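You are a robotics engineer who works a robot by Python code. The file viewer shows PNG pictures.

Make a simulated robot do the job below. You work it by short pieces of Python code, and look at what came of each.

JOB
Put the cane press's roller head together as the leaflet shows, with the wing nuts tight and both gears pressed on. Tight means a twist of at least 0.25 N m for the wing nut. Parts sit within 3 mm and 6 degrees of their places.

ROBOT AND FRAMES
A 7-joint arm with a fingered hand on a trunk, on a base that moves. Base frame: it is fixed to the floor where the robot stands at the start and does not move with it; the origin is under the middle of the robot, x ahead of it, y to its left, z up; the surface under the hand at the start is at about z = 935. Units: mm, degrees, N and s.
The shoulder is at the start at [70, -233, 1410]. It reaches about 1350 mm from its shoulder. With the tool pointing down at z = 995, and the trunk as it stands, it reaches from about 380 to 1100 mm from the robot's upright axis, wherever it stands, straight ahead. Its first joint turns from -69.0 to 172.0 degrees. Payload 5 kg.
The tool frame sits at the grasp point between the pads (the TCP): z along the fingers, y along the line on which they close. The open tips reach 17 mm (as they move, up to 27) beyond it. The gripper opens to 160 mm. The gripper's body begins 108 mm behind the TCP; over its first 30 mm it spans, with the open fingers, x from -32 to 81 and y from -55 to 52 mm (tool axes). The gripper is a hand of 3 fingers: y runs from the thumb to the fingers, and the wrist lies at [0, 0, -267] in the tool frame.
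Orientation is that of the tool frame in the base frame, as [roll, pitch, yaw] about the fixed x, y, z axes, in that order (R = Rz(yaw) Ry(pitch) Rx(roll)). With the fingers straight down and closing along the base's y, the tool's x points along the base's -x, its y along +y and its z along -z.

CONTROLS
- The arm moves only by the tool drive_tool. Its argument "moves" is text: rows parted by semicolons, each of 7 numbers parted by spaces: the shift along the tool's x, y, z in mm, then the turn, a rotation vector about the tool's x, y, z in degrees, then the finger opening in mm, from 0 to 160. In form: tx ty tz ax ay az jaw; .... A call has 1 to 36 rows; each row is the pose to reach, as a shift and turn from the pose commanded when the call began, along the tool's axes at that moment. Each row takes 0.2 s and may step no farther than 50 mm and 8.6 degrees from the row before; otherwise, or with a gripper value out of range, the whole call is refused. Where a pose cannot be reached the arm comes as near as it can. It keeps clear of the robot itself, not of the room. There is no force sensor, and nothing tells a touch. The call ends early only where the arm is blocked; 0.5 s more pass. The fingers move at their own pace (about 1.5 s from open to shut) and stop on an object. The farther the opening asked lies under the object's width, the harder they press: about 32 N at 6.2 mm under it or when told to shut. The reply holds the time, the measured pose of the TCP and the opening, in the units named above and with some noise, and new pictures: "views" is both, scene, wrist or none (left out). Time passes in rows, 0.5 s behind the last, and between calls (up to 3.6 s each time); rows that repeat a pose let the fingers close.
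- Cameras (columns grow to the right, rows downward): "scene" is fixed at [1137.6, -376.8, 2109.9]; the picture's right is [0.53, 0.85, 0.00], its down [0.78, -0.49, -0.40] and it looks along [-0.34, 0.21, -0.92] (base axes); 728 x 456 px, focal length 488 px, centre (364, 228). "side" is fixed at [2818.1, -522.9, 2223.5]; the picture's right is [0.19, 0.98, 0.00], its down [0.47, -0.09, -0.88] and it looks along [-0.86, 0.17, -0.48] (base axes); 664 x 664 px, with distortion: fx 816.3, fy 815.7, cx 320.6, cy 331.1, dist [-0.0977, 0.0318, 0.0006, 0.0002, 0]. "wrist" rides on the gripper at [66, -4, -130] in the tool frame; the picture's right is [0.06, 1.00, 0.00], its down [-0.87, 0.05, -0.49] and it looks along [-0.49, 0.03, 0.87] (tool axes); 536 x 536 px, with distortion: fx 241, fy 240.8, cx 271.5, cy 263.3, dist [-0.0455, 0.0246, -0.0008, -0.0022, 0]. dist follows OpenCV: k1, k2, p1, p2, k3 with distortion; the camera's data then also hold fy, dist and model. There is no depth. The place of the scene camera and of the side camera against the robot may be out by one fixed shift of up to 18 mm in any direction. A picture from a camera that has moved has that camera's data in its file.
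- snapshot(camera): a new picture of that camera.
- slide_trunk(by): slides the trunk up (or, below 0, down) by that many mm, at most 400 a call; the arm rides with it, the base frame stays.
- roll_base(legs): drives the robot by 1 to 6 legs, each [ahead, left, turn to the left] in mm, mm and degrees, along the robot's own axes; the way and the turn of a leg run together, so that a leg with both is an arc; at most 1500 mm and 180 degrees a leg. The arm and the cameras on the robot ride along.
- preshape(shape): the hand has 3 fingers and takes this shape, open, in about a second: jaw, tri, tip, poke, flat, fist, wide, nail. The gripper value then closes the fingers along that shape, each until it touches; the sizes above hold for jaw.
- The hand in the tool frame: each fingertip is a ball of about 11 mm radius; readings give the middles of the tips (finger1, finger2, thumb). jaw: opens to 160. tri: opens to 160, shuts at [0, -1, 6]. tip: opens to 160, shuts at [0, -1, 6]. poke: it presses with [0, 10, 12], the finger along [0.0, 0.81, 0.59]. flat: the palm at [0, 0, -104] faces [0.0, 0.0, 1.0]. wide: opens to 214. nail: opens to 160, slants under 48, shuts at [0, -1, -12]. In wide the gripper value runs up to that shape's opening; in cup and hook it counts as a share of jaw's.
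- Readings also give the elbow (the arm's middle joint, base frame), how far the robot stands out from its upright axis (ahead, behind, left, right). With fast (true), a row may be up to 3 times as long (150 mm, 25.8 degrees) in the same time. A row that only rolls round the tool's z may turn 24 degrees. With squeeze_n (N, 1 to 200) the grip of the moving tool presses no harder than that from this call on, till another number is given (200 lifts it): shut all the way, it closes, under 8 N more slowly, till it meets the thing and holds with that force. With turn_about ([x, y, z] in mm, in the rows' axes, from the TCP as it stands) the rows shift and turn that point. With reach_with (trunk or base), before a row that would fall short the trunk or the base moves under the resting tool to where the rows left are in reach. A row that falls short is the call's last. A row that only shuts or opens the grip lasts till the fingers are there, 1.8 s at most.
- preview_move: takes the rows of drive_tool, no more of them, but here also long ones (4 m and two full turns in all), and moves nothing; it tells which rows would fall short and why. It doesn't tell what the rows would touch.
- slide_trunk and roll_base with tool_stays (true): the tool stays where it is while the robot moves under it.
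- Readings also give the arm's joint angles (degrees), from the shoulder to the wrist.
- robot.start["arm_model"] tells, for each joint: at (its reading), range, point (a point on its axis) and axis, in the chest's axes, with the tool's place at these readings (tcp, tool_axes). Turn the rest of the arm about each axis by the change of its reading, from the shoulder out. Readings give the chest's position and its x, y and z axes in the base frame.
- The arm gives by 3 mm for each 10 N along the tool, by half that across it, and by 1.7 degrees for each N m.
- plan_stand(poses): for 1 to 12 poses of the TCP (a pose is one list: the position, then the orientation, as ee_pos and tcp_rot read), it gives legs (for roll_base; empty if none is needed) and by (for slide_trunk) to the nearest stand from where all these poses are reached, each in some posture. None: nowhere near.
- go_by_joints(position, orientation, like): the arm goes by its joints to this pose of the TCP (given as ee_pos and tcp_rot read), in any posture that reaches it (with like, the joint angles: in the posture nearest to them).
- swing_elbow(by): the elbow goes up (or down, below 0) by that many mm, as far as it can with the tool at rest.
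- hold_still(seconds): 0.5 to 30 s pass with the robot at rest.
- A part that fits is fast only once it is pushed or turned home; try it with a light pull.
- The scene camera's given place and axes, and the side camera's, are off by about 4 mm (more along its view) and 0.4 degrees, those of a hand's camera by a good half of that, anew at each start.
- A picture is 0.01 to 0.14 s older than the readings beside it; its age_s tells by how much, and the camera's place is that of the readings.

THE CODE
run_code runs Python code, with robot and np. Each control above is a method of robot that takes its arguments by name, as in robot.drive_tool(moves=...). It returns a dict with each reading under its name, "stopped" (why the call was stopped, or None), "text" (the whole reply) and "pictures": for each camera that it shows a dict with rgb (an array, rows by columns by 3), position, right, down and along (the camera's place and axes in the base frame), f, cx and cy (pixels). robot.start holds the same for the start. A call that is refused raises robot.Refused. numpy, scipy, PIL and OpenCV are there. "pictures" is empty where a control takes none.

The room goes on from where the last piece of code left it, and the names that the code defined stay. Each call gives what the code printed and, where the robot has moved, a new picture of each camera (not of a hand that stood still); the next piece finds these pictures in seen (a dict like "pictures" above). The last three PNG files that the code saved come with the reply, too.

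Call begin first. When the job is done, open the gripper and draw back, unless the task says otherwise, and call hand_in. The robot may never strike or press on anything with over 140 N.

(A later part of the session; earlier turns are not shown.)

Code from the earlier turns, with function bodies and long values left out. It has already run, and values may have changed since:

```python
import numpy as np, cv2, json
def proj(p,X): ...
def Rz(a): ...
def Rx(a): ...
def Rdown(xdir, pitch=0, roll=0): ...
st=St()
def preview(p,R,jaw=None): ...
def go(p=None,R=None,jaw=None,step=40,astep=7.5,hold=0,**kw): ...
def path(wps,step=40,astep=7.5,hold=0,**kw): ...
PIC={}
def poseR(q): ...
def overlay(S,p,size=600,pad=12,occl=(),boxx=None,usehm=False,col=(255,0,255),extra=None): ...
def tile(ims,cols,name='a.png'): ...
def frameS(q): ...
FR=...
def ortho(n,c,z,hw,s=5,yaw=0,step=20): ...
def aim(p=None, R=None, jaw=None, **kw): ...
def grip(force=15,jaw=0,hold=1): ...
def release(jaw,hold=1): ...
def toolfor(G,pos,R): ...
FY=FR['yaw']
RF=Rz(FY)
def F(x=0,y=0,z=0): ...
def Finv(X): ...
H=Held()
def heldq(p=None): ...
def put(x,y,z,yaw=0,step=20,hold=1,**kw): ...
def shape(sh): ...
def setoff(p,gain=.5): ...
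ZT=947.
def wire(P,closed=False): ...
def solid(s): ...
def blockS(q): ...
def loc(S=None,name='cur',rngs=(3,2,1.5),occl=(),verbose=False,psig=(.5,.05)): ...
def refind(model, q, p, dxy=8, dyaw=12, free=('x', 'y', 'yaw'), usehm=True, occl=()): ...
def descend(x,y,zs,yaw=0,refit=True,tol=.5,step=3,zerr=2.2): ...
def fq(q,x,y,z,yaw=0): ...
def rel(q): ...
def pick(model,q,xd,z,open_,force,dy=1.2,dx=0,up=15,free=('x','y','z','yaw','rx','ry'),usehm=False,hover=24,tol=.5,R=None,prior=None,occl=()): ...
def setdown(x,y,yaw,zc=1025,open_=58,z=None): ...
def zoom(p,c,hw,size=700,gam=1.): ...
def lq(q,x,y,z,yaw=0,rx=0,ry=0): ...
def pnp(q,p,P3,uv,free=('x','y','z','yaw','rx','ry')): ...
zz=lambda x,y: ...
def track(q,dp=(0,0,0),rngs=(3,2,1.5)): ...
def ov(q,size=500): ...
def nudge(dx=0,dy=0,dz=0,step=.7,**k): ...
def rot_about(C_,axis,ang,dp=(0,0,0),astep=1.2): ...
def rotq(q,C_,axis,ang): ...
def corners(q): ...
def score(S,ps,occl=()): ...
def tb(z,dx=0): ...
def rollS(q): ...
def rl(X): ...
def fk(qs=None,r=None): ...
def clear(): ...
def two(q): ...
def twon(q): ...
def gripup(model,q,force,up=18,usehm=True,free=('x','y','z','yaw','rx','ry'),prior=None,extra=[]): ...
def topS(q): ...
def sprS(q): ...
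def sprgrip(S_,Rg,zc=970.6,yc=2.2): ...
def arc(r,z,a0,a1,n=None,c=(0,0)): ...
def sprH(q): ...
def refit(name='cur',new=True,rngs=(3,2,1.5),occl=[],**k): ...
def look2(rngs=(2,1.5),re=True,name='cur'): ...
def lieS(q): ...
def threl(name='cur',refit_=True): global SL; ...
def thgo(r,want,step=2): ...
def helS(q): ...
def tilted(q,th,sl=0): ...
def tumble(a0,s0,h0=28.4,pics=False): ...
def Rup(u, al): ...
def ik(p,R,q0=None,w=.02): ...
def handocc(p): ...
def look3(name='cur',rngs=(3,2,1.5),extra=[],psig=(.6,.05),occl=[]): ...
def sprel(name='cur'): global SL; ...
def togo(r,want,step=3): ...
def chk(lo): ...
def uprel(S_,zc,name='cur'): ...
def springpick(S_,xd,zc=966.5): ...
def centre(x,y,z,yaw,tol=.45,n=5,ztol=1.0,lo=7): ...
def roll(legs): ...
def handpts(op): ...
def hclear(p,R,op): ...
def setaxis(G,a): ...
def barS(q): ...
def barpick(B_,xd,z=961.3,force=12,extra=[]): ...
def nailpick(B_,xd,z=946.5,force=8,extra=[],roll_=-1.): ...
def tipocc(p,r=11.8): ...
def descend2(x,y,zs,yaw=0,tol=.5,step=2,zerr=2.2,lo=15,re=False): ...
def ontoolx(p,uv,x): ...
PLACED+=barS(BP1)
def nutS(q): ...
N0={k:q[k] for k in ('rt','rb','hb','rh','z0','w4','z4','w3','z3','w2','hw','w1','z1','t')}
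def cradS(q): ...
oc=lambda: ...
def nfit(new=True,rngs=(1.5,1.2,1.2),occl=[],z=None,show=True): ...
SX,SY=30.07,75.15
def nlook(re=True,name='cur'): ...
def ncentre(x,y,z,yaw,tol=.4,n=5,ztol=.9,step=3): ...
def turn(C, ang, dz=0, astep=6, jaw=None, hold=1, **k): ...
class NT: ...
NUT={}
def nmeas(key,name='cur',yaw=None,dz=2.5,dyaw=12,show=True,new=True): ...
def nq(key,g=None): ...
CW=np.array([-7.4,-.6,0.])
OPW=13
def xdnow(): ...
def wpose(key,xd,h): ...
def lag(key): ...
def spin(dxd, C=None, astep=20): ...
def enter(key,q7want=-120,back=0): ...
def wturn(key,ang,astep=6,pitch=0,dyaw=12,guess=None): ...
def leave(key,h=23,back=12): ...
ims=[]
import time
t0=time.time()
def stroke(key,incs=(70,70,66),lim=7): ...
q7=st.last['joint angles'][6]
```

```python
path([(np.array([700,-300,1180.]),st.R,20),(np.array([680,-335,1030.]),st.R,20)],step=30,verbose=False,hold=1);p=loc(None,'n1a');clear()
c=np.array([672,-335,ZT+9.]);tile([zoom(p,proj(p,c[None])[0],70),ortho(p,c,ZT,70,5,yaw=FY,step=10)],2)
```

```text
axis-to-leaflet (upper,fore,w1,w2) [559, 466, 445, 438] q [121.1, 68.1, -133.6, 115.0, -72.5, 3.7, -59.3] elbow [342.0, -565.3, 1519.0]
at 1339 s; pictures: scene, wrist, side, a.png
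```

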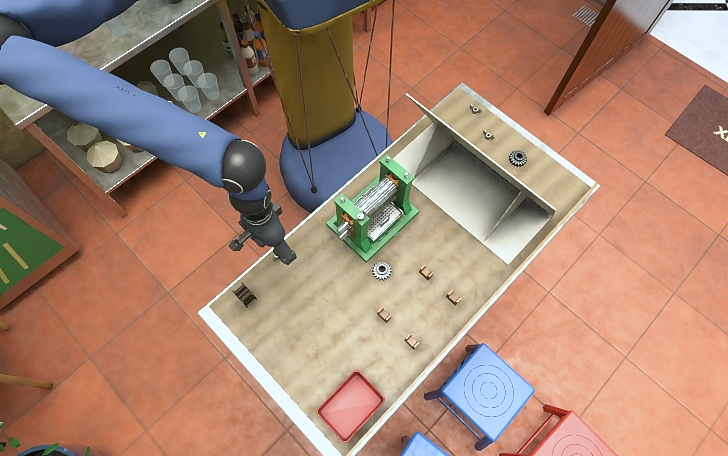

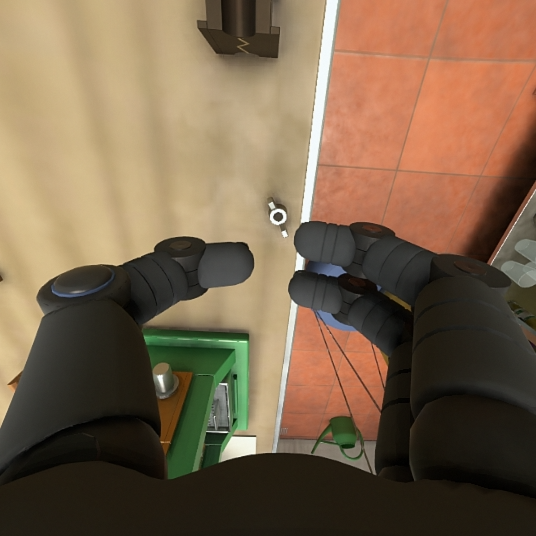

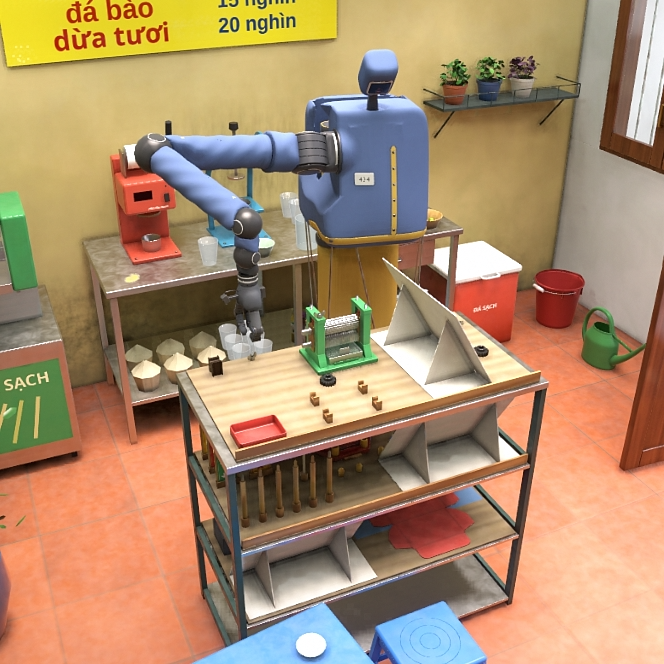

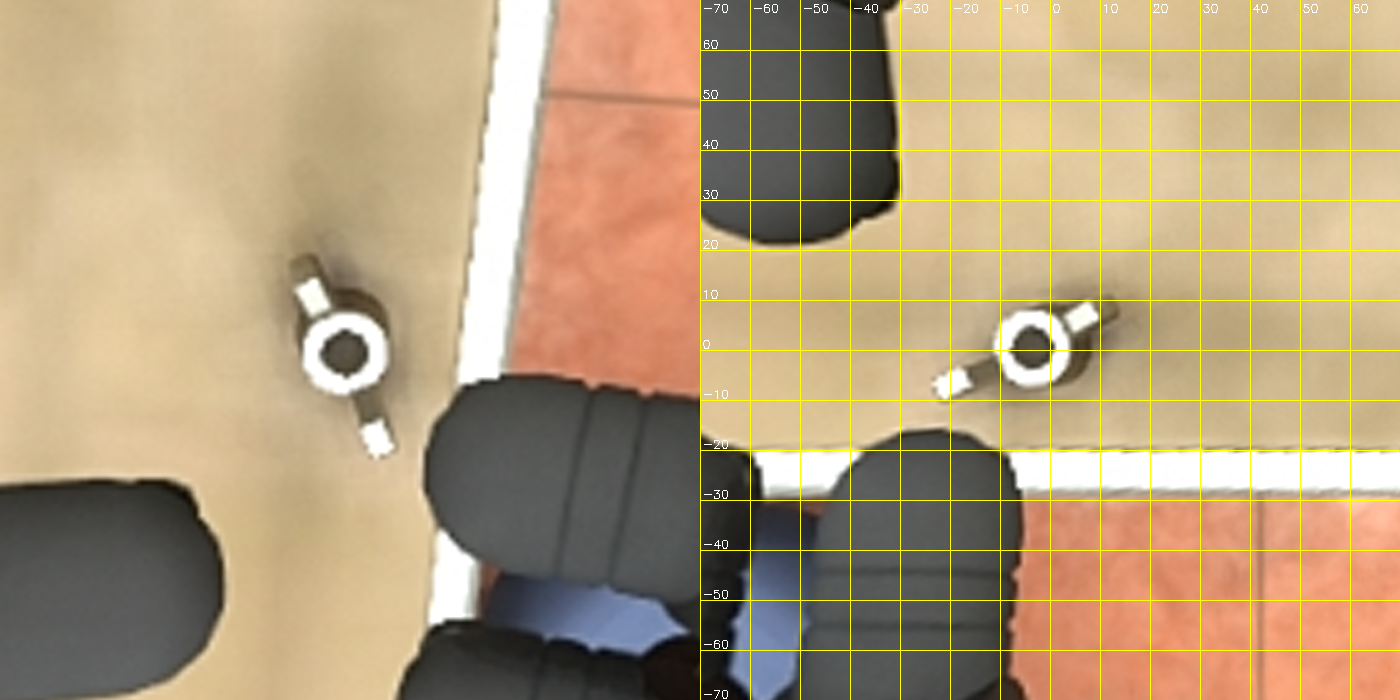

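```python
def ntable(n,dxy=2,dyaw=4):
    p=loc(None);q=refind(nutS,n,p,dxy=dxy,dyaw=dyaw,usehm=False,occl=tipocc(p,11.3));n.update(x=q['x'],y=q['y'],yaw=q['yaw']);return p
def napproach(n,xdref,hs=(24,10,3),op=20):
    for h in hs:
        xd=xdref+(n['yaw']-xdref+90)%180-90;Rg=Rdown(xd,0,-2.0);pg=np.array([n['x'],n['y'],ZT-3.])-Rg[:,1]*1.3
        for i in range(3):
            aim(pg+[0,0,h],Rg,jaw=op,step=12 if h>12 else 4,hold=1,verbose=False);p=ntable(n);pg=np.array([n['x'],n['y'],ZT-3.])-Rg[:,1]*1.3
            e=(p['tool'][0]-pg-[0,0,h])@Rg;print('  h',h,'err(tool)',e)
            if np.abs(e[:2]).max()<(1.5 if h>5 else .7): break
    return pg,Rg
n1=dict(N0,x=672.,y=-335.,yaw=FY-63.5);ntable(n1,5,10)
pg,Rg=napproach(n1,FY-63.5)
aim(pg+[0,0,.5],Rg,step=1.5,hold=1,verbose=False);grip(5);a=zoom(loc(None),(274,262),45,600)
go(st.p+RF@np.array([45.,10,0]),step=5,verbose=False,hold=1);p=loc(None);print(st.last['opening'],st.last['ee_pos'])
tile([a,zoom(p,(274,262),45,600)],2)
```

```text
n 100 med 0.20 x=672.86(0.09) y=-334.56(0.10) yaw=-50.00(0.47) 
n 109 med 0.25 x=672.89(0.07) y=-334.36(0.08) yaw=-50.09(0.38) 
  h 24 err(tool) [ 0.9   0.78 -1.07]
n 115 med 0.27 x=673.11(0.07) y=-333.93(0.07) yaw=-50.25(0.32) 
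  h 10 err(tool) [ 0.28 -0.45  0.01]
n 119 med 0.27 x=672.74(0.07) y=-333.21(0.07) yaw=-50.23(0.30) 
  h 3 err(tool) [ 0.59  0.18 -0.33]
grip: open 6.2 tips [ 15.   13.6 -12.3 -15.2  12.6 -12.2  -0.1 -15.6 -12.9] pos err [-0.36 -0.77 -3.03]
5.8 [716.3, -313.9, 944.8]
at 1347 s; pictures: scene, wrist, side, a.png
```

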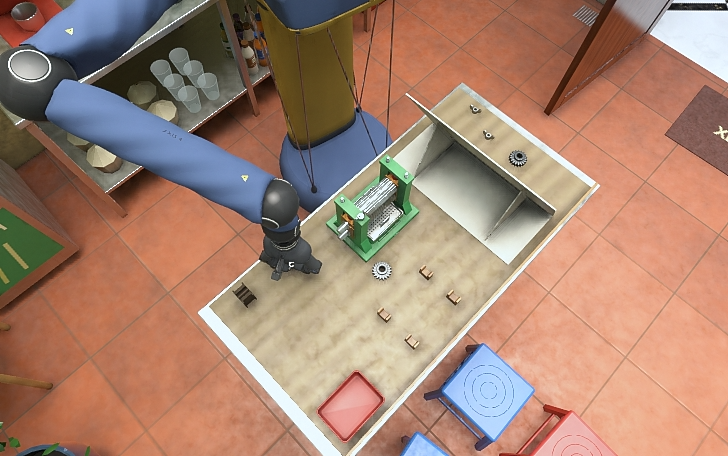

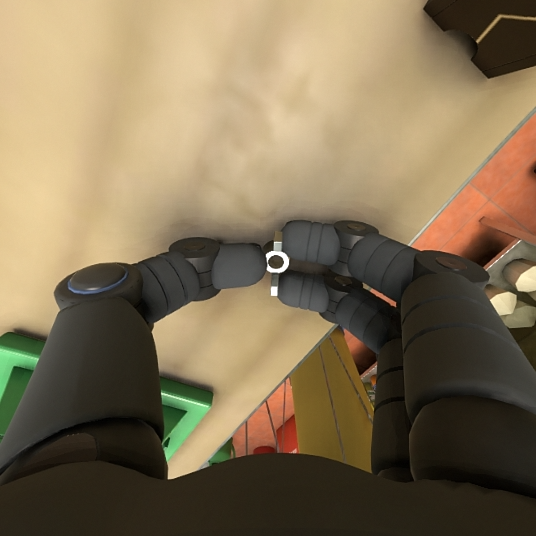

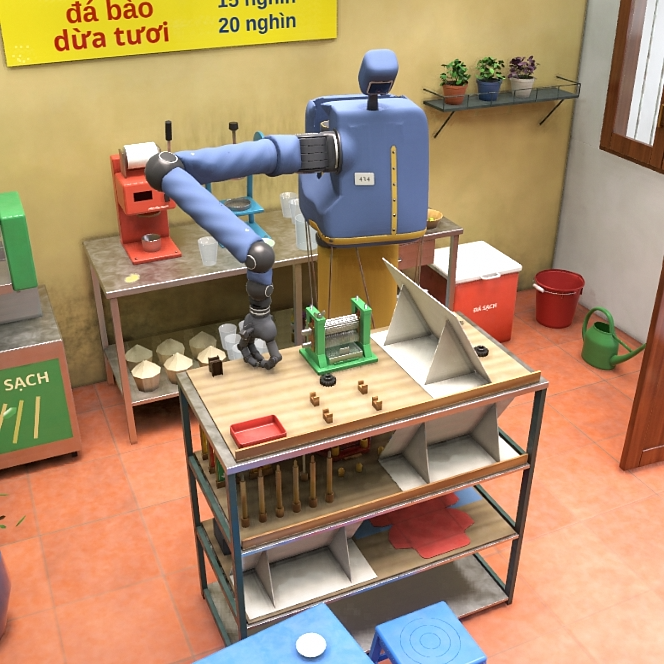

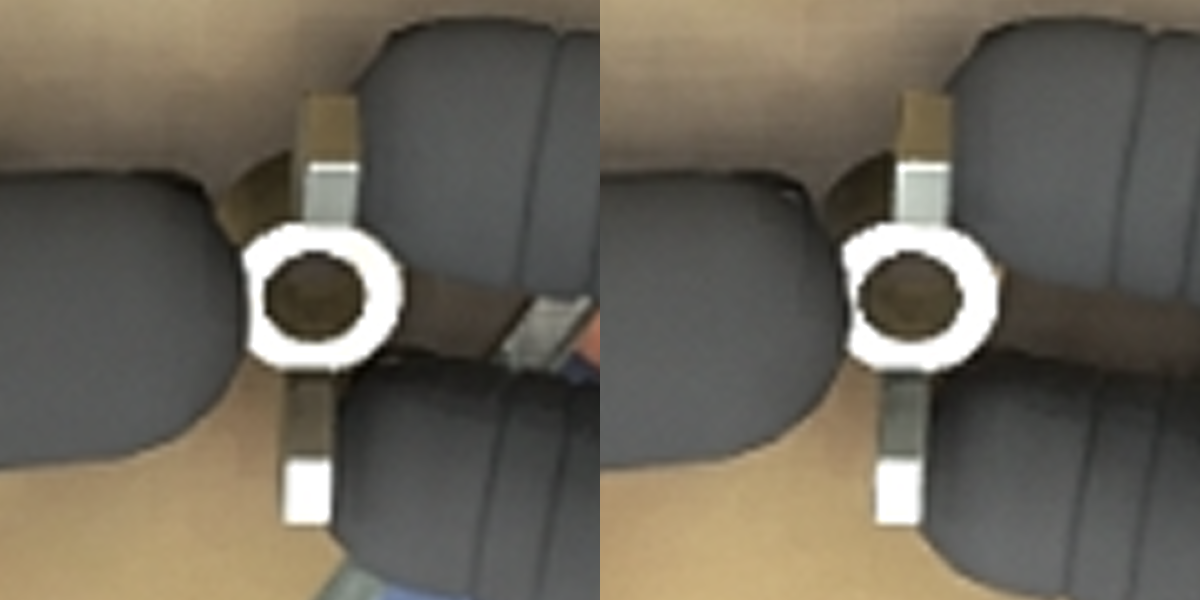

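```python
def ngrip(n,pg,Rg):
    aim(pg+[0,0,-3],Rg,step=1.5,hold=1,verbose=False);p=ntable(n);pt,Rt=p['tool'];print('pressed: tcp',pt,'cmd',st.p[2],'tips above table',(p['tips']@Rt.T+pt)[:,2]-ZT)
    grip(5);p=loc(None);z0=p['tool'][0][2];print('tcp z',z0);a=zoom('cur',(274,262),45,600)
    go(st.p+[0,0,7],step=2,verbose=False,hold=1);chk(3)
    H.model=nutS;H.dims=dict(N0);H.gz=-3.6;H.G=(np.array([.3,1.3,-3.6]),np.diag([-1.,1,-1])@Rx(1.));nfit();nfit(False)
    p0=st.p.copy();path([(p0+[0,0,8],st.R,0),(p0,st.R,0),(p0+[0,0,8],st.R,0),(p0,st.R,0)],step=10,verbose=False,hold=1);chk(3);q=nfit()
    tile([a,overlay(nutS(q),'cur',600,pad=15,occl=tipocc(PIC['cur'],10.8))],2)
release(20,hold=2);go(st.p+[0,0,2.5],step=2,verbose=False,hold=1)
X=st.p+st.off+st.R@[0,1.3,0];n1.update(x=X[0],y=X[1]);ntable(n1,4,6)
pg,Rg=napproach(n1,FY-63.5,hs=(3,));ngrip(n1,pg,Rg)
```

```text
release: open 17.9
n 115 med 0.25 x=715.07(0.06) y=-314.52(0.07) yaw=-50.24(0.28) 
n 117 med 0.30 x=714.76(0.07) y=-314.95(0.08) yaw=-50.47(0.28) 
  h 3 err(tool) [ 0.02 -0.43  0.08]
n 129 med 0.33 x=714.75(0.07) y=-314.99(0.07) yaw=-50.48(0.25) 
pressed: tcp [ 715.85 -313.54  941.69] cmd 942.2687802142916 tips above table [6.47 8.08 8.89]
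grip: open 6.0 tips [ 15.   11.8 -11.9 -15.7  11.8 -12.2  -0.1 -16.3 -14.1] pos err [-0.9   0.86 -0.07]
tcp z 941.8034475401446
 G [ 0.16  0.64 -3.6 ] yaw -0.7 rx -1.6 ry -0.4 open 4.8
 G [ 0.16  0.61 -3.6 ] yaw -0.7 rx -1.8 ry -0.4 open 4.8
 G [ 0.05  1.08 -3.6 ] yaw -0.6 rx 1.2 ry -0.3 open 5.4
at 1355 s; pictures: scene, wrist, side, a.png
```

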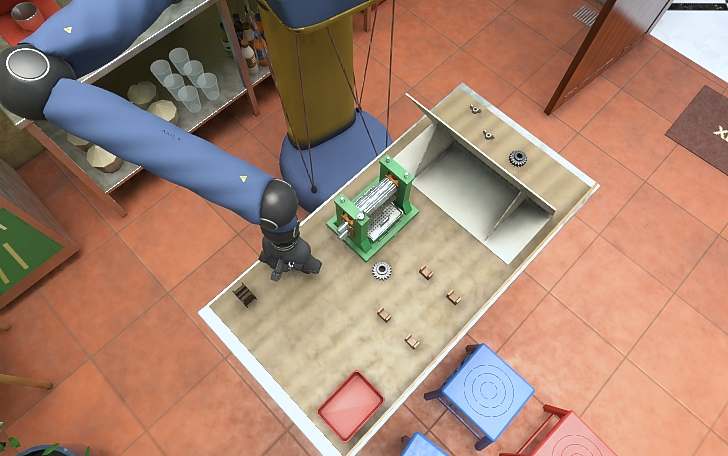

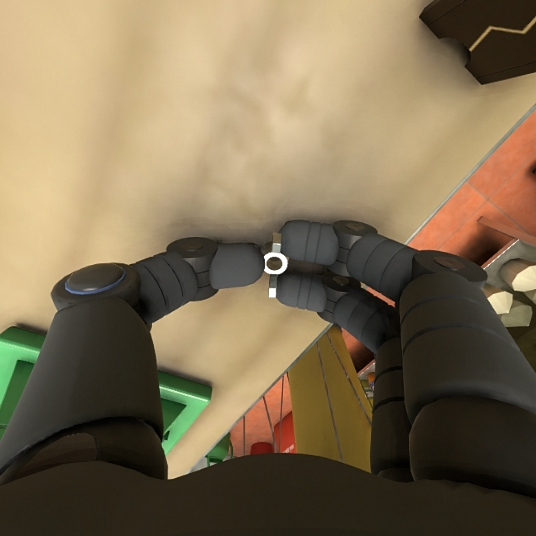

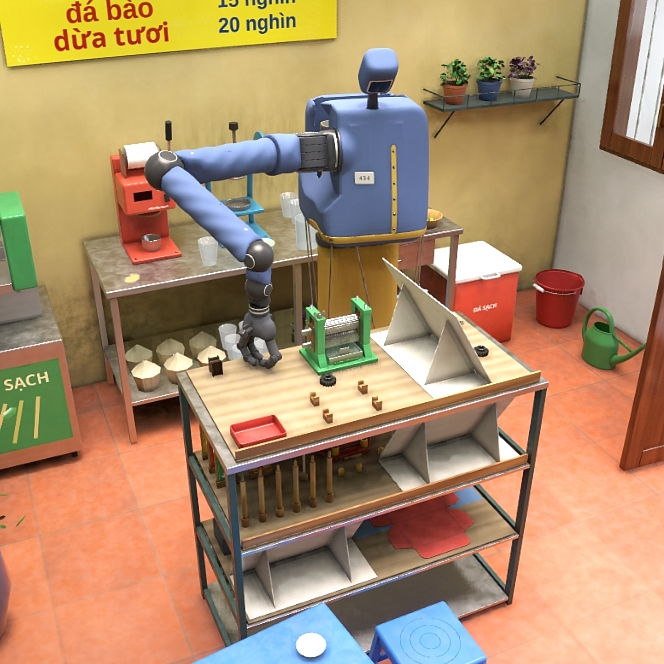

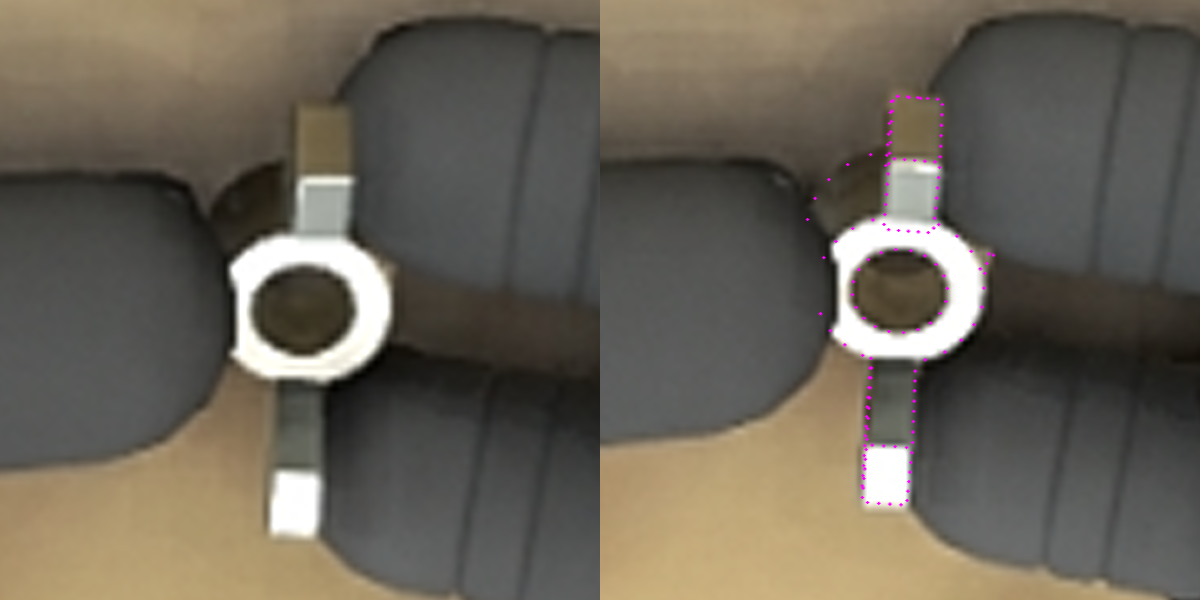

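```python
def nuts(skip=None): return sum([nutS(nq(k)) for k in NUT if k!=skip],[])
def nlook(re=True,name='cur'):
    p=look3(name,occl=nuts())
    if re: nfit(False,show=False)
    q=heldq(p);H.q=q;H.loc=Finv([q['x'],q['y'],q['z']]);Rl=RF.T@poseR(q);H.tilt=np.degrees(np.arcsin(np.clip(Rl[:2,2],-1,1)))
    print(' nut',H.loc,'yaw %.1f'%((q['yaw']-FY+180)%360-180),'tilt',H.tilt,'| G',H.G[0][:2],'Gtilt',np.degrees(H.G[1][:2,2]),'off',st.off@RF,'open',st.last['opening']);return p
pe,Re=toolfor(H.G,F(-SX,-SY,205),Rz(FY+180))
path([(st.p+[10,0,40],st.R,0),(np.array([745,-290,1180.]),Re,0),(pe+[0,0,15],Re,0),(pe,Re,0)],step=20,astep=8,verbose=False,hold=1);chk(3)
nlook();put(-SX,-SY,180,180,step=8);nlook()
print(ncentre(-SX,-SY,172,180))
tile([overlay(frameS(FR)+H.model(H.q)+nuts(),'cur',900,occl=PLACED+handocc(PIC['cur']),pad=10)],1)
```

```text
nut [-34.37 -74.81 203.59] yaw 179.8 tilt [ 0.48 -0.1 ] | G [0.02 1.01] Gtilt [ 0.59 -1.28] off [-4.28  0.28 -1.41] open 5.4
 nut [-28.74 -75.79 179.29] yaw 179.5 tilt [-0.25  0.34] | G [-0.01  1.1 ] Gtilt [ 0.73 -1.5 ] off [-2.89 -0.28 -2.11] open 5.4
 nut [-29.22 -74.08 172.94] yaw 179.8 tilt [-0.87 -3.58] | G [0.69 0.83] Gtilt [-0.28  2.05] off [-2.74  0.51 -1.19] open 4.4
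 nut [-29.49 -75.06 172.08] yaw 179.8 tilt [-0.1  -0.24] | G [0.68 0.78] Gtilt [-0.23  2.22] off [-2.14  0.55 -1.11] open 4.4
 nut [-30.39 -76.15 172.25] yaw 179.9 tilt [-0.04  0.13] | G [0.69 0.74] Gtilt [-0.17  2.36] off [-2.46 -0.51 -0.86] open 4.2
 nut [-30.65 -75.78 171.78] yaw -180.0 tilt [0.51 1.48] | G [0.22 0.78] Gtilt [0.34 1.05] off [-2.57 -1.09 -1.09] open 4.7
 nut [-30.3  -74.88 171.38] yaw 180.0 tilt [0.21 0.05] | G [0.2 0.8] Gtilt [0.36 0.93] off [-2.8 -0.8 -1.7] open 4.7
True
at 1365 s; pictures: scene, wrist, side, a.png
```

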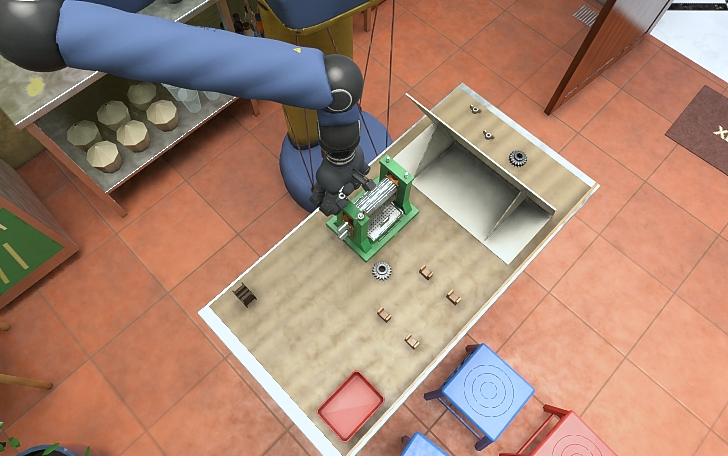

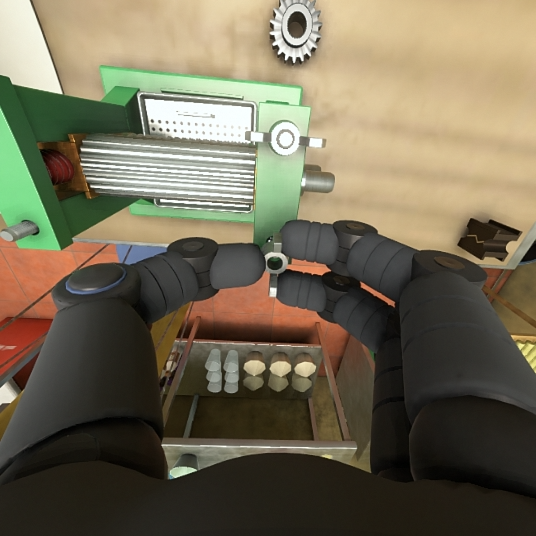

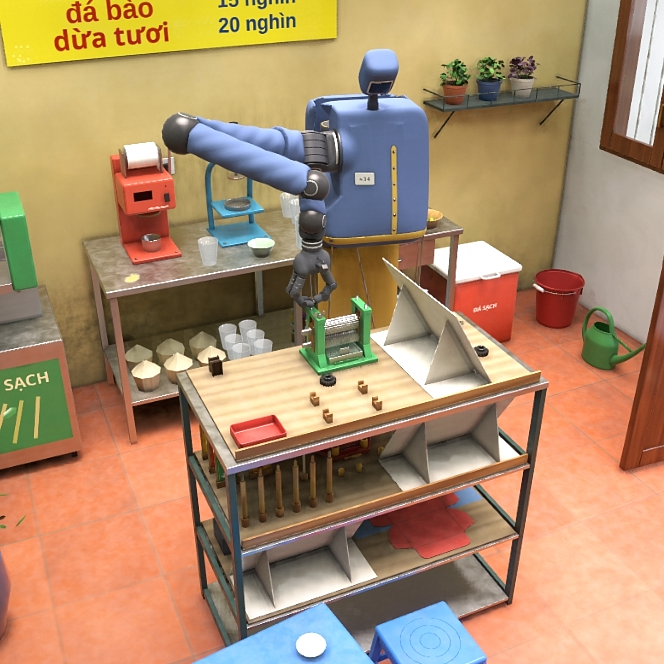

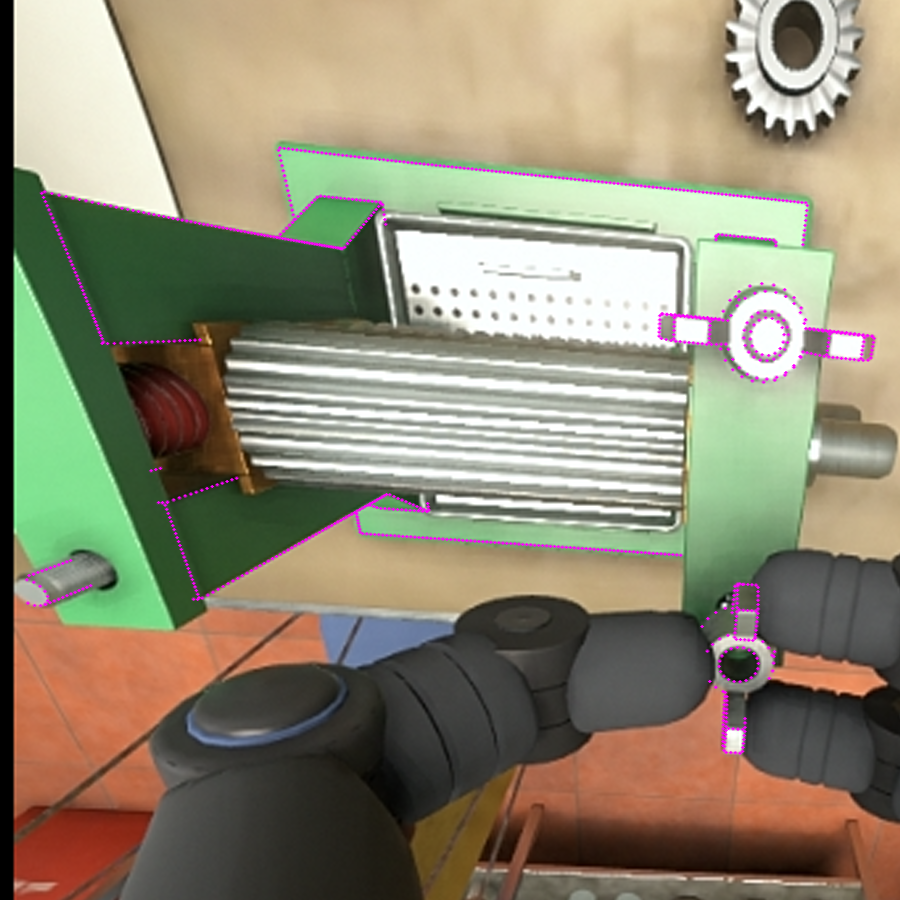

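```python
def nlower(x,y):
    ims=[];o0=None
    for i,d in enumerate((2,1.5,1.5,2,2,1.5,1.2,1.2,1.2)):
        e=np.r_[np.clip(np.array([x,y])-H.loc[:2],-.6,.6)*.6*(i>0),-d]
        go(st.p+RF@e,step=.8,hold=1,verbose=False);chk(2.5);nlook();ims.append(zoom('cur',(274,262),40,380))
        o=(st.off@RF)[2];o0=o if o0 is None else o0
        if (o>o0+1.5) or np.abs(H.tilt).max()>5 or H.loc[2]<160.4: print('held at',H.loc[2]);break
    tile(ims,5)
nlower(-SX,-SY)
```

```text
nut [-30.59 -75.03 169.69] yaw -180.0 tilt [0.22 0.08] | G [0.2  0.81] Gtilt [0.37 0.91] off [-3.09 -0.94 -1.39] open 4.7
 nut [-30.21 -75.3  168.42] yaw 180.0 tilt [0.39 0.28] | G [0.16 0.86] Gtilt [0.52 0.68] off [-2.98 -1.08 -1.16] open 4.8
 nut [-30.07 -74.76 167.32] yaw 179.9 tilt [0.44 0.37] | G [0.12 0.9 ] Gtilt [0.55 0.58] off [-2.89 -0.6  -0.77] open 4.8
 nut [-29.92 -74.91 165.48] yaw 179.6 tilt [0.66 0.73] | G [-0.02  0.98] Gtilt [0.81 0.25] off [-2.6  -0.43 -0.61] open 4.8
 nut [-29.92 -75.11 163.97] yaw 179.4 tilt [0.81 0.69] | G [0.01 0.98] Gtilt [0.97 0.3 ] off [-2.54 -0.49 -0.12] open 4.9
 nut [-30.16 -75.55 162.45] yaw 179.5 tilt [0.89 0.79] | G [-0.28  0.94] Gtilt [1.06 0.14] off [-2.41 -0.94 -0.13] open 4.8
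 nut [-30.36 -75.16 162.09] yaw 179.4 tilt [-0.07 -0.52] | G [-0.15  0.72] Gtilt [0.06 1.4 ] off [-2.78 -1.    0.7 ] open 4.4
held at 162.08502772441182
at 1371 s; pictures: scene, wrist, side, a.png
```

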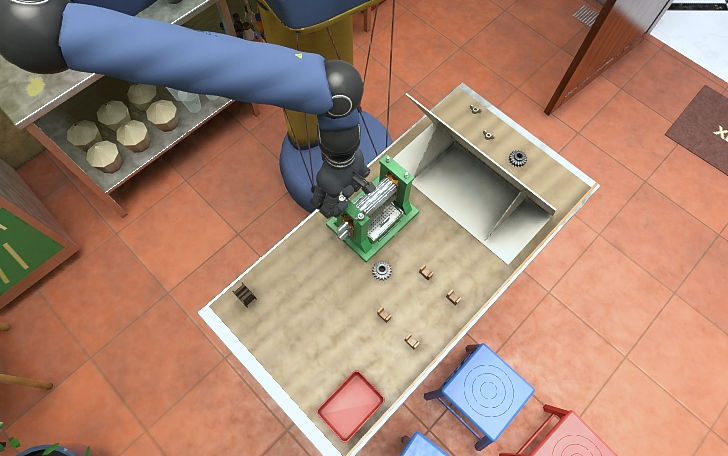

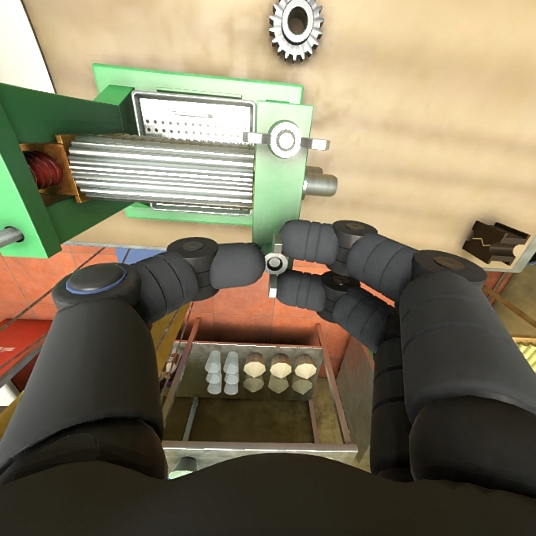

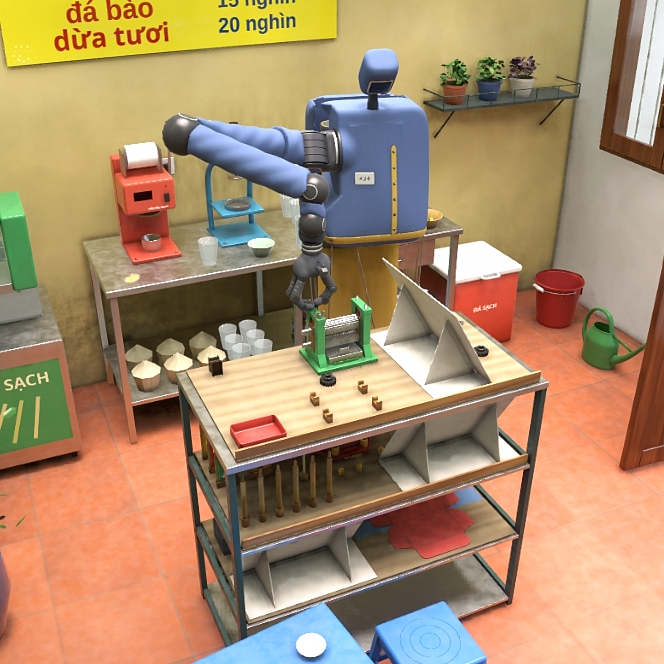

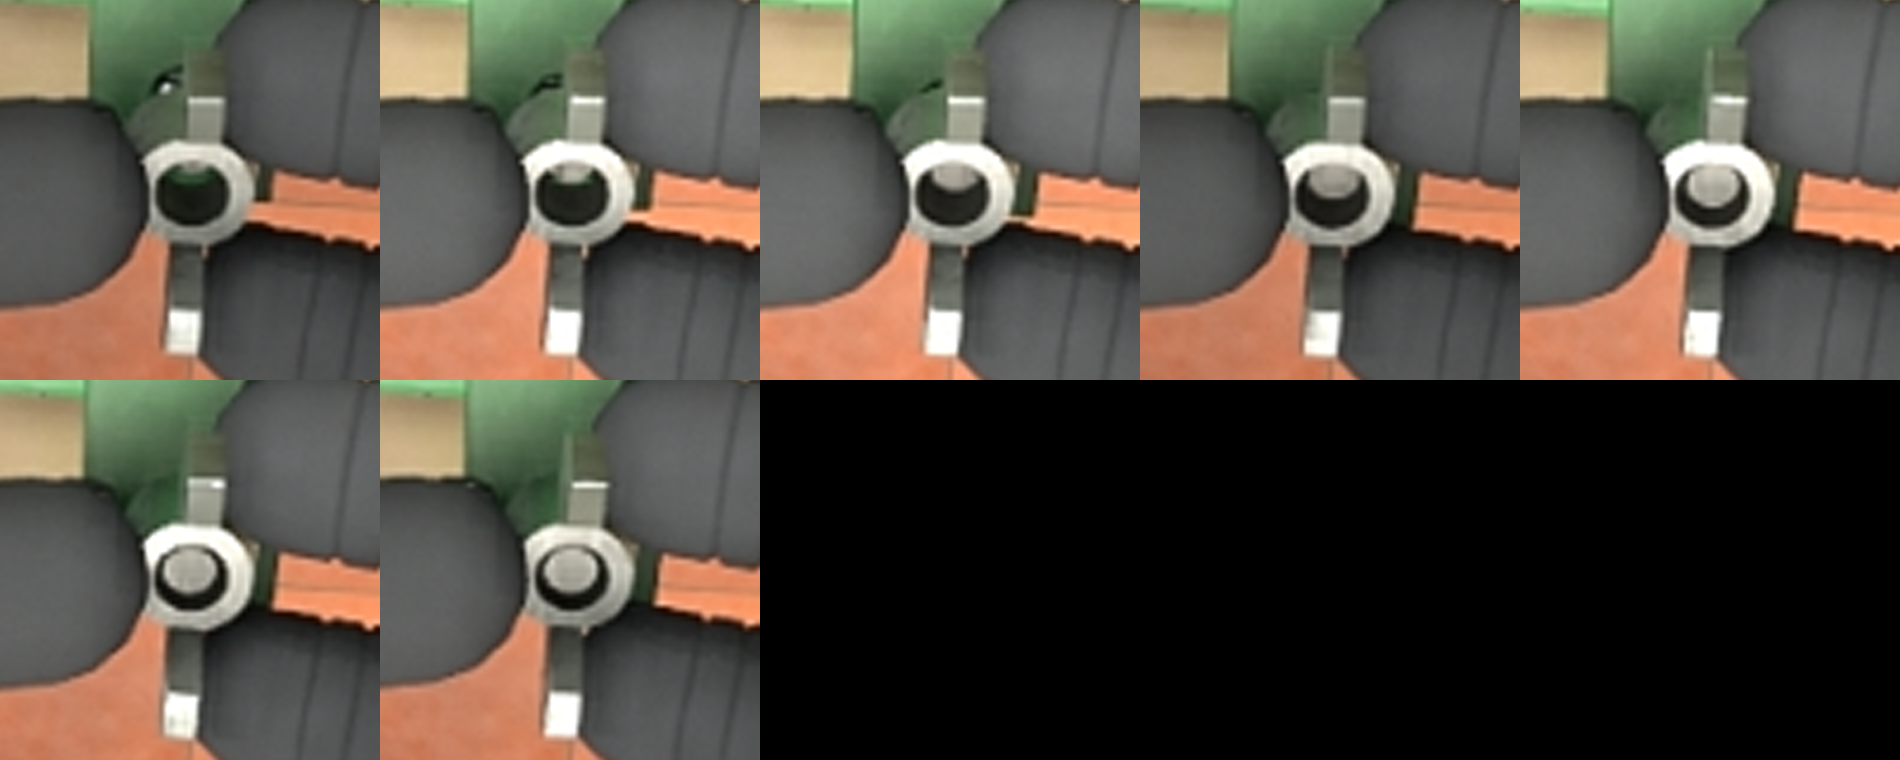

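```python
def nstart(key,x,y,angs=(22,23),away=(0,0)):
    go(st.p+[0,0,-1.],step=.7,verbose=False,hold=1);nlook(re=False)
    C=st.p+st.R@[.1,1.2,0];ims=[]
    for a in angs:
        turn(C,a,-.1,astep=4);nlook(re=False);ims.append(zoom('cur',(274,262),40,450))
    yaw=H.q['yaw']-FY+2.5
    go(st.p+[0,0,2],step=1,verbose=False);release(18,hold=2);H.model=None
    go(st.p+[0,0,30],step=8,verbose=False);go(st.p+RF@np.array([away[0],away[1],30.]),step=15,verbose=False)
    shape('jaw');go(jaw=OPW,verbose=False,hold=2,squeeze_n=200)
    NUT[key]=dict(x=x,y=y,z=161.2,yaw=yaw)
    aim(*wpose(key,FY+yaw+(180 if abs((FY+yaw-xdnow()+180)%360-180)>90 else 0),25),verbose=False,hold=1,step=15);nmeas(key);tile(ims+[nmeas.im],3)
nstart('B',-SX,-SY)
```

```text
nut [-30.24 -75.27 161.14] yaw 179.5 tilt [-0.1  -0.49] | G [-0.15  0.72] Gtilt [0.06 1.4 ] off [-2.66 -1.11  0.75] open 4.5
 nut [-29.89 -74.95 161.25] yaw 157.6 tilt [-0.18 -0.34] | G [-0.15  0.72] Gtilt [0.06 1.4 ] off [-2.54 -0.86  0.96] open 4.9
 nut [-29.8  -74.88 160.34] yaw 134.8 tilt [-0.59 -0.49] | G [-0.15  0.72] Gtilt [0.06 1.4 ] off [-2.67 -0.74  0.16] open 4.7
release: open 16.9
 nut B z 161.72 yaw 137.4 d -0.03 -0.08 score 6.95 off [-2.79 -0.38 -1.25] q7 -85.5
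at 1384 s; pictures: scene, wrist, side, a.png
```

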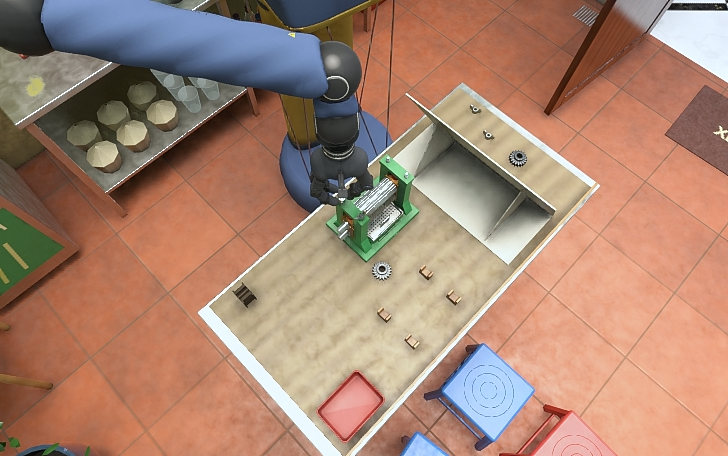

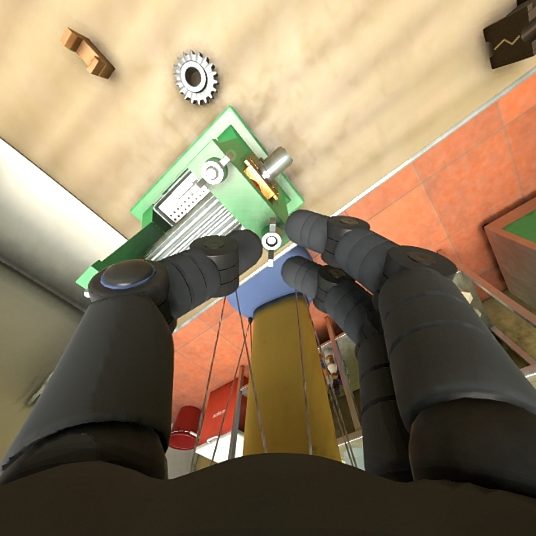

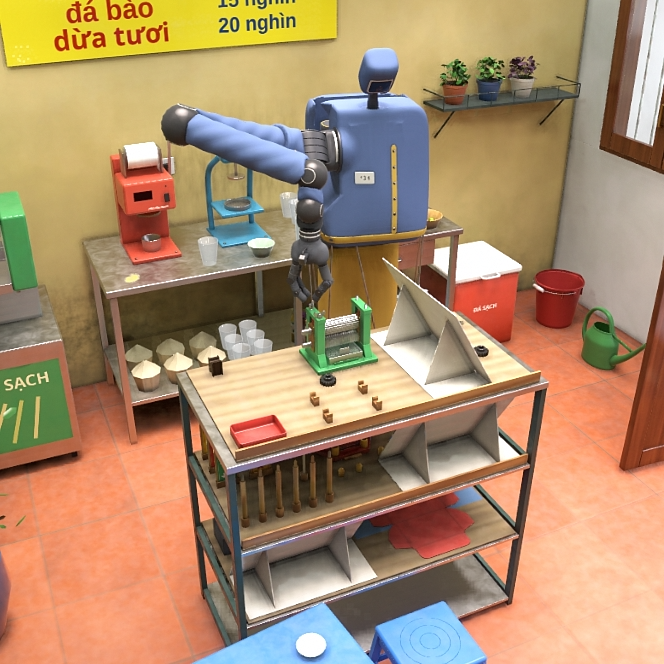

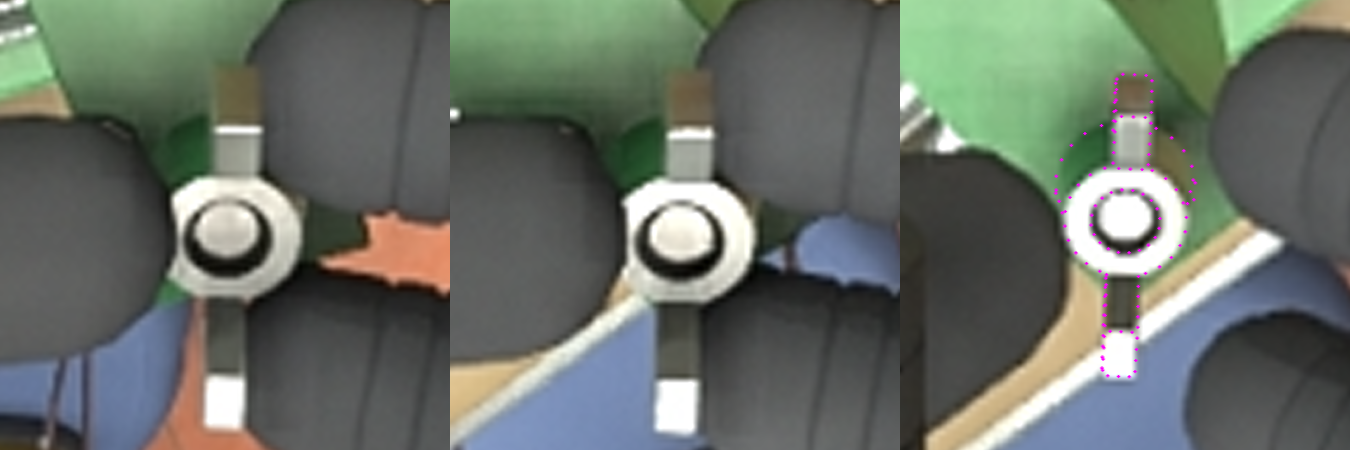

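```python
import io,contextlib
def rundown(key,n,zstop=156.9,q7want=-100,incs=(105,103),first=True):
    for k in range(n):
        b=io.StringIO()
        try:
            with contextlib.redirect_stdout(b):
                enter(key,q7want);z=NUT[key]['z'];y=NUT[key]['yaw']
                if z<zstop: print('near the bar');return True
                ok=stroke(key,incs);l=lag(key)
                if ok: leave(key)
        except Exception:
            print(b.getvalue());raise
        finally: rundown.log=b.getvalue()
        print(key,'entered at z %.2f yaw %.1f; after: sum %.0f lag %.1f'%(z,y%180,NUT[key]['sum'],l))
        if not ok: print(b.getvalue());return False
rundown('B',4);tile([nmeas.im],1)
```

```text
B entered at z 161.09 yaw 138.0; after: sum 181 lag 2.3
B entered at z 161.20 yaw 137.7; after: sum 361 lag 3.2
B entered at z 160.30 yaw 137.2; after: sum 539 lag 4.7
B entered at z 159.22 yaw 138.7; after: sum 719 lag 3.3
at 1452 s; pictures: scene, wrist, side, a.png
```

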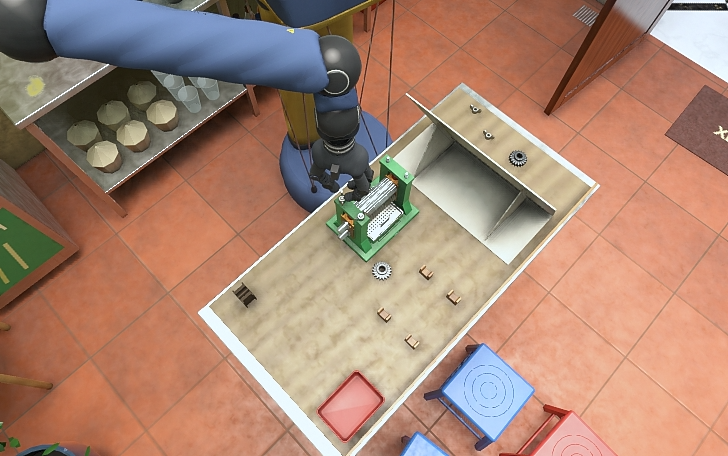

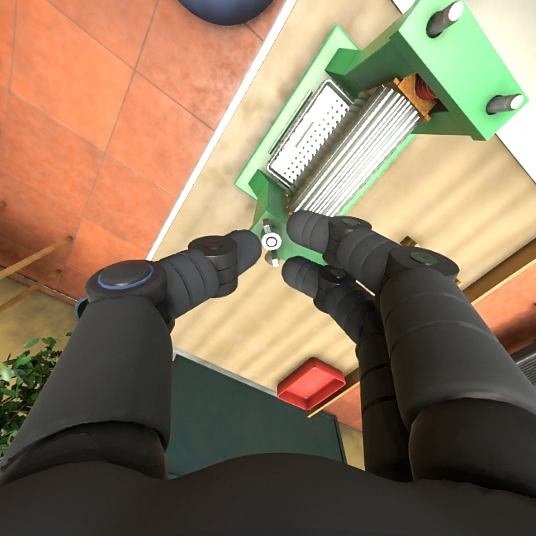

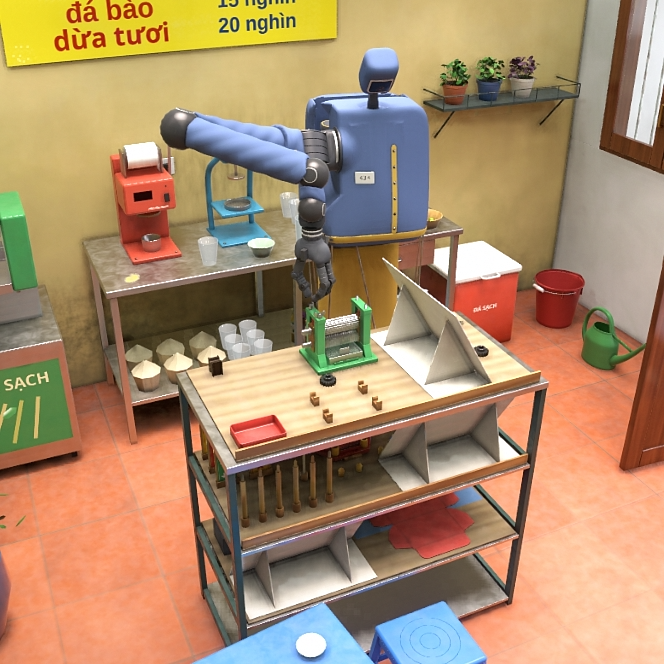

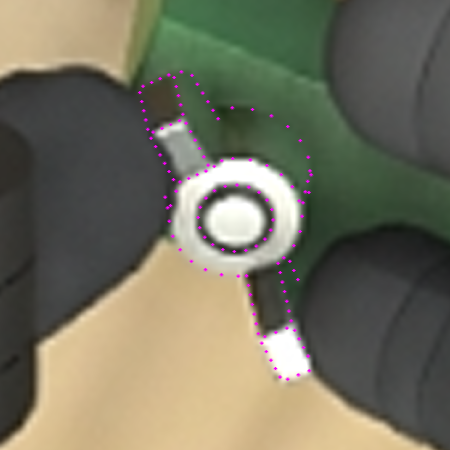

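```python
rundown('B',3);enter('B',-100);tile([nmeas.im],1)
```

```text
B entered at z 158.83 yaw 139.0; after: sum 899 lag 3.4
B entered at z 158.49 yaw 139.5; after: sum 1079 lag 2.5
B entered at z 157.67 yaw 139.0; after: sum 1259 lag 3.6
 nut B z 157.07 yaw -1120.6 d 0.03 -0.00 score 6.85 off [-3.16 -0.85 -1.88] q7 -87.2
 entered, error [-0.27  0.49  0.24] lag -25.1
at 1514 s; pictures: scene, wrist, side, a.png
```

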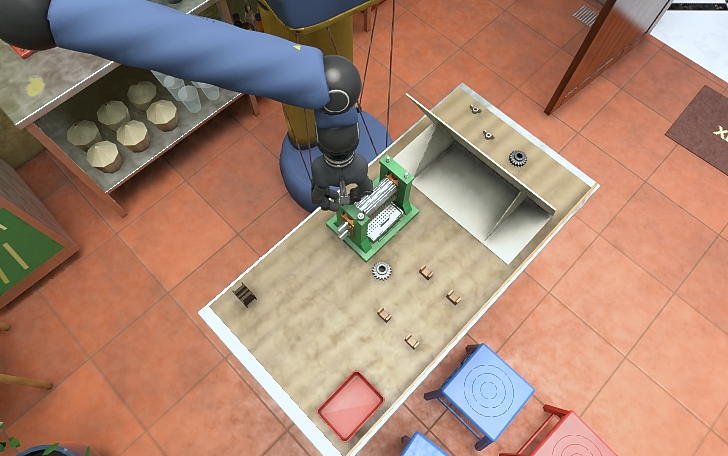

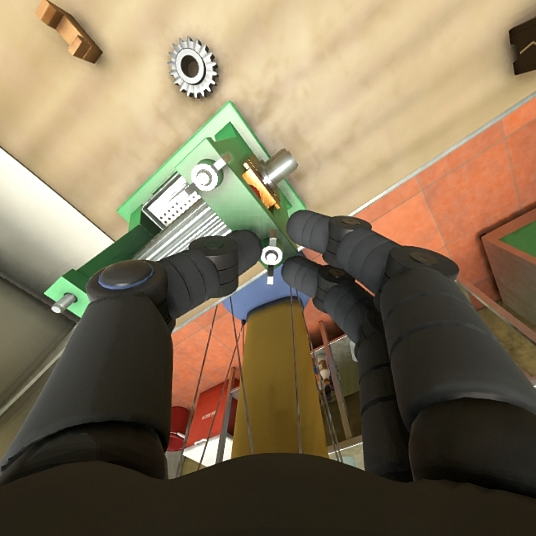

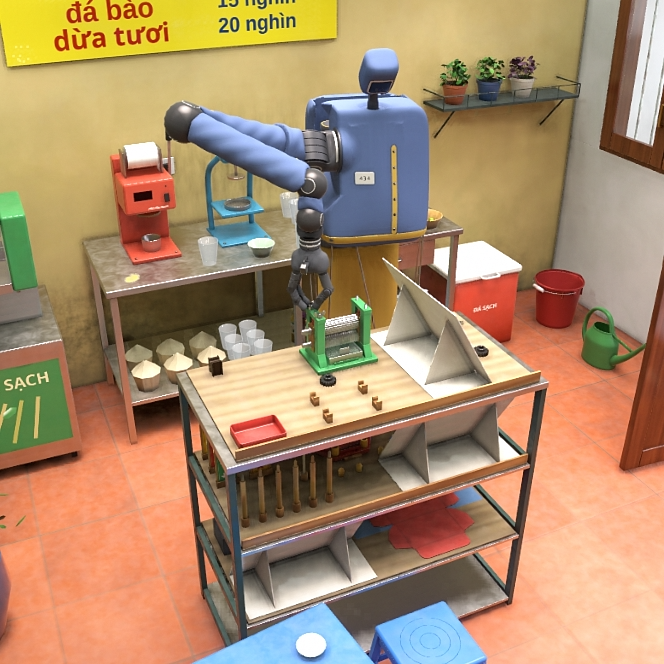

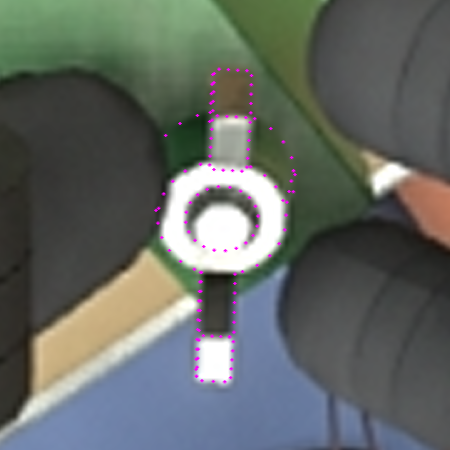

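```python
def fine(key,incs=(50,30,30,30,30,38),lim=7):
    ims=[]
    for a in incs:
        wturn(key,a,dyaw=max(15,min(a,30)*.6+6),guess=max(0,a+min(lag(key),0))-min(a,30)*.4);ims.append(nmeas.im)
        if lag(key)>lim: print('resistance');fine.ims=ims;return False
    fine.ims=ims;return True
ok=fine('B')
if ok: leave('B');enter('B',-100);ok=fine('B')
tile(fine.ims,3)
```

```text
hand +50 nut +20.3 (sum 1279) z 157.12 lag 4.8 | twist -0.20 open 13.5 tips y [ 17.1  16.9 -19.2] off [-2.92 -0.31 -1.84] q7 -37.5
 hand +30 nut +33.6 (sum 1313) z 157.00 lag 0.9 | twist 0.10 open 13.9 tips y [ 17.1  16.9 -18. ] off [-2.22 -0.22 -1.93] q7 -7.6
 hand +30 nut +26.9 (sum 1340) z 156.83 lag 4.0 | twist 0.04 open 14.2 tips y [ 17.1  16.9 -18.9] off [-2.36 -0.73 -2.12] q7 22.6
 hand +30 nut +30.7 (sum 1370) z 156.56 lag 3.5 | twist -0.09 open 13.8 tips y [ 17.1  16.9 -18.9] off [-2.31 -0.76 -1.53] q7 53.4
 hand +30 nut +30.3 (sum 1401) z 156.40 lag 3.3 | twist -0.18 open 13.3 tips y [ 17.1  16.9 -17.6] off [-2.49 -0.48 -1.83] q7 83.7
 hand +38 nut +31.2 (sum 1432) z 156.68 lag 9.7 | twist 0.24 open 15.4 tips y [ 17.1  18.  -18.8] off [-2.54 -1.01 -1.2 ] q7 121.3
resistance
at 1524 s; pictures: scene, wrist, side, a.png
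```

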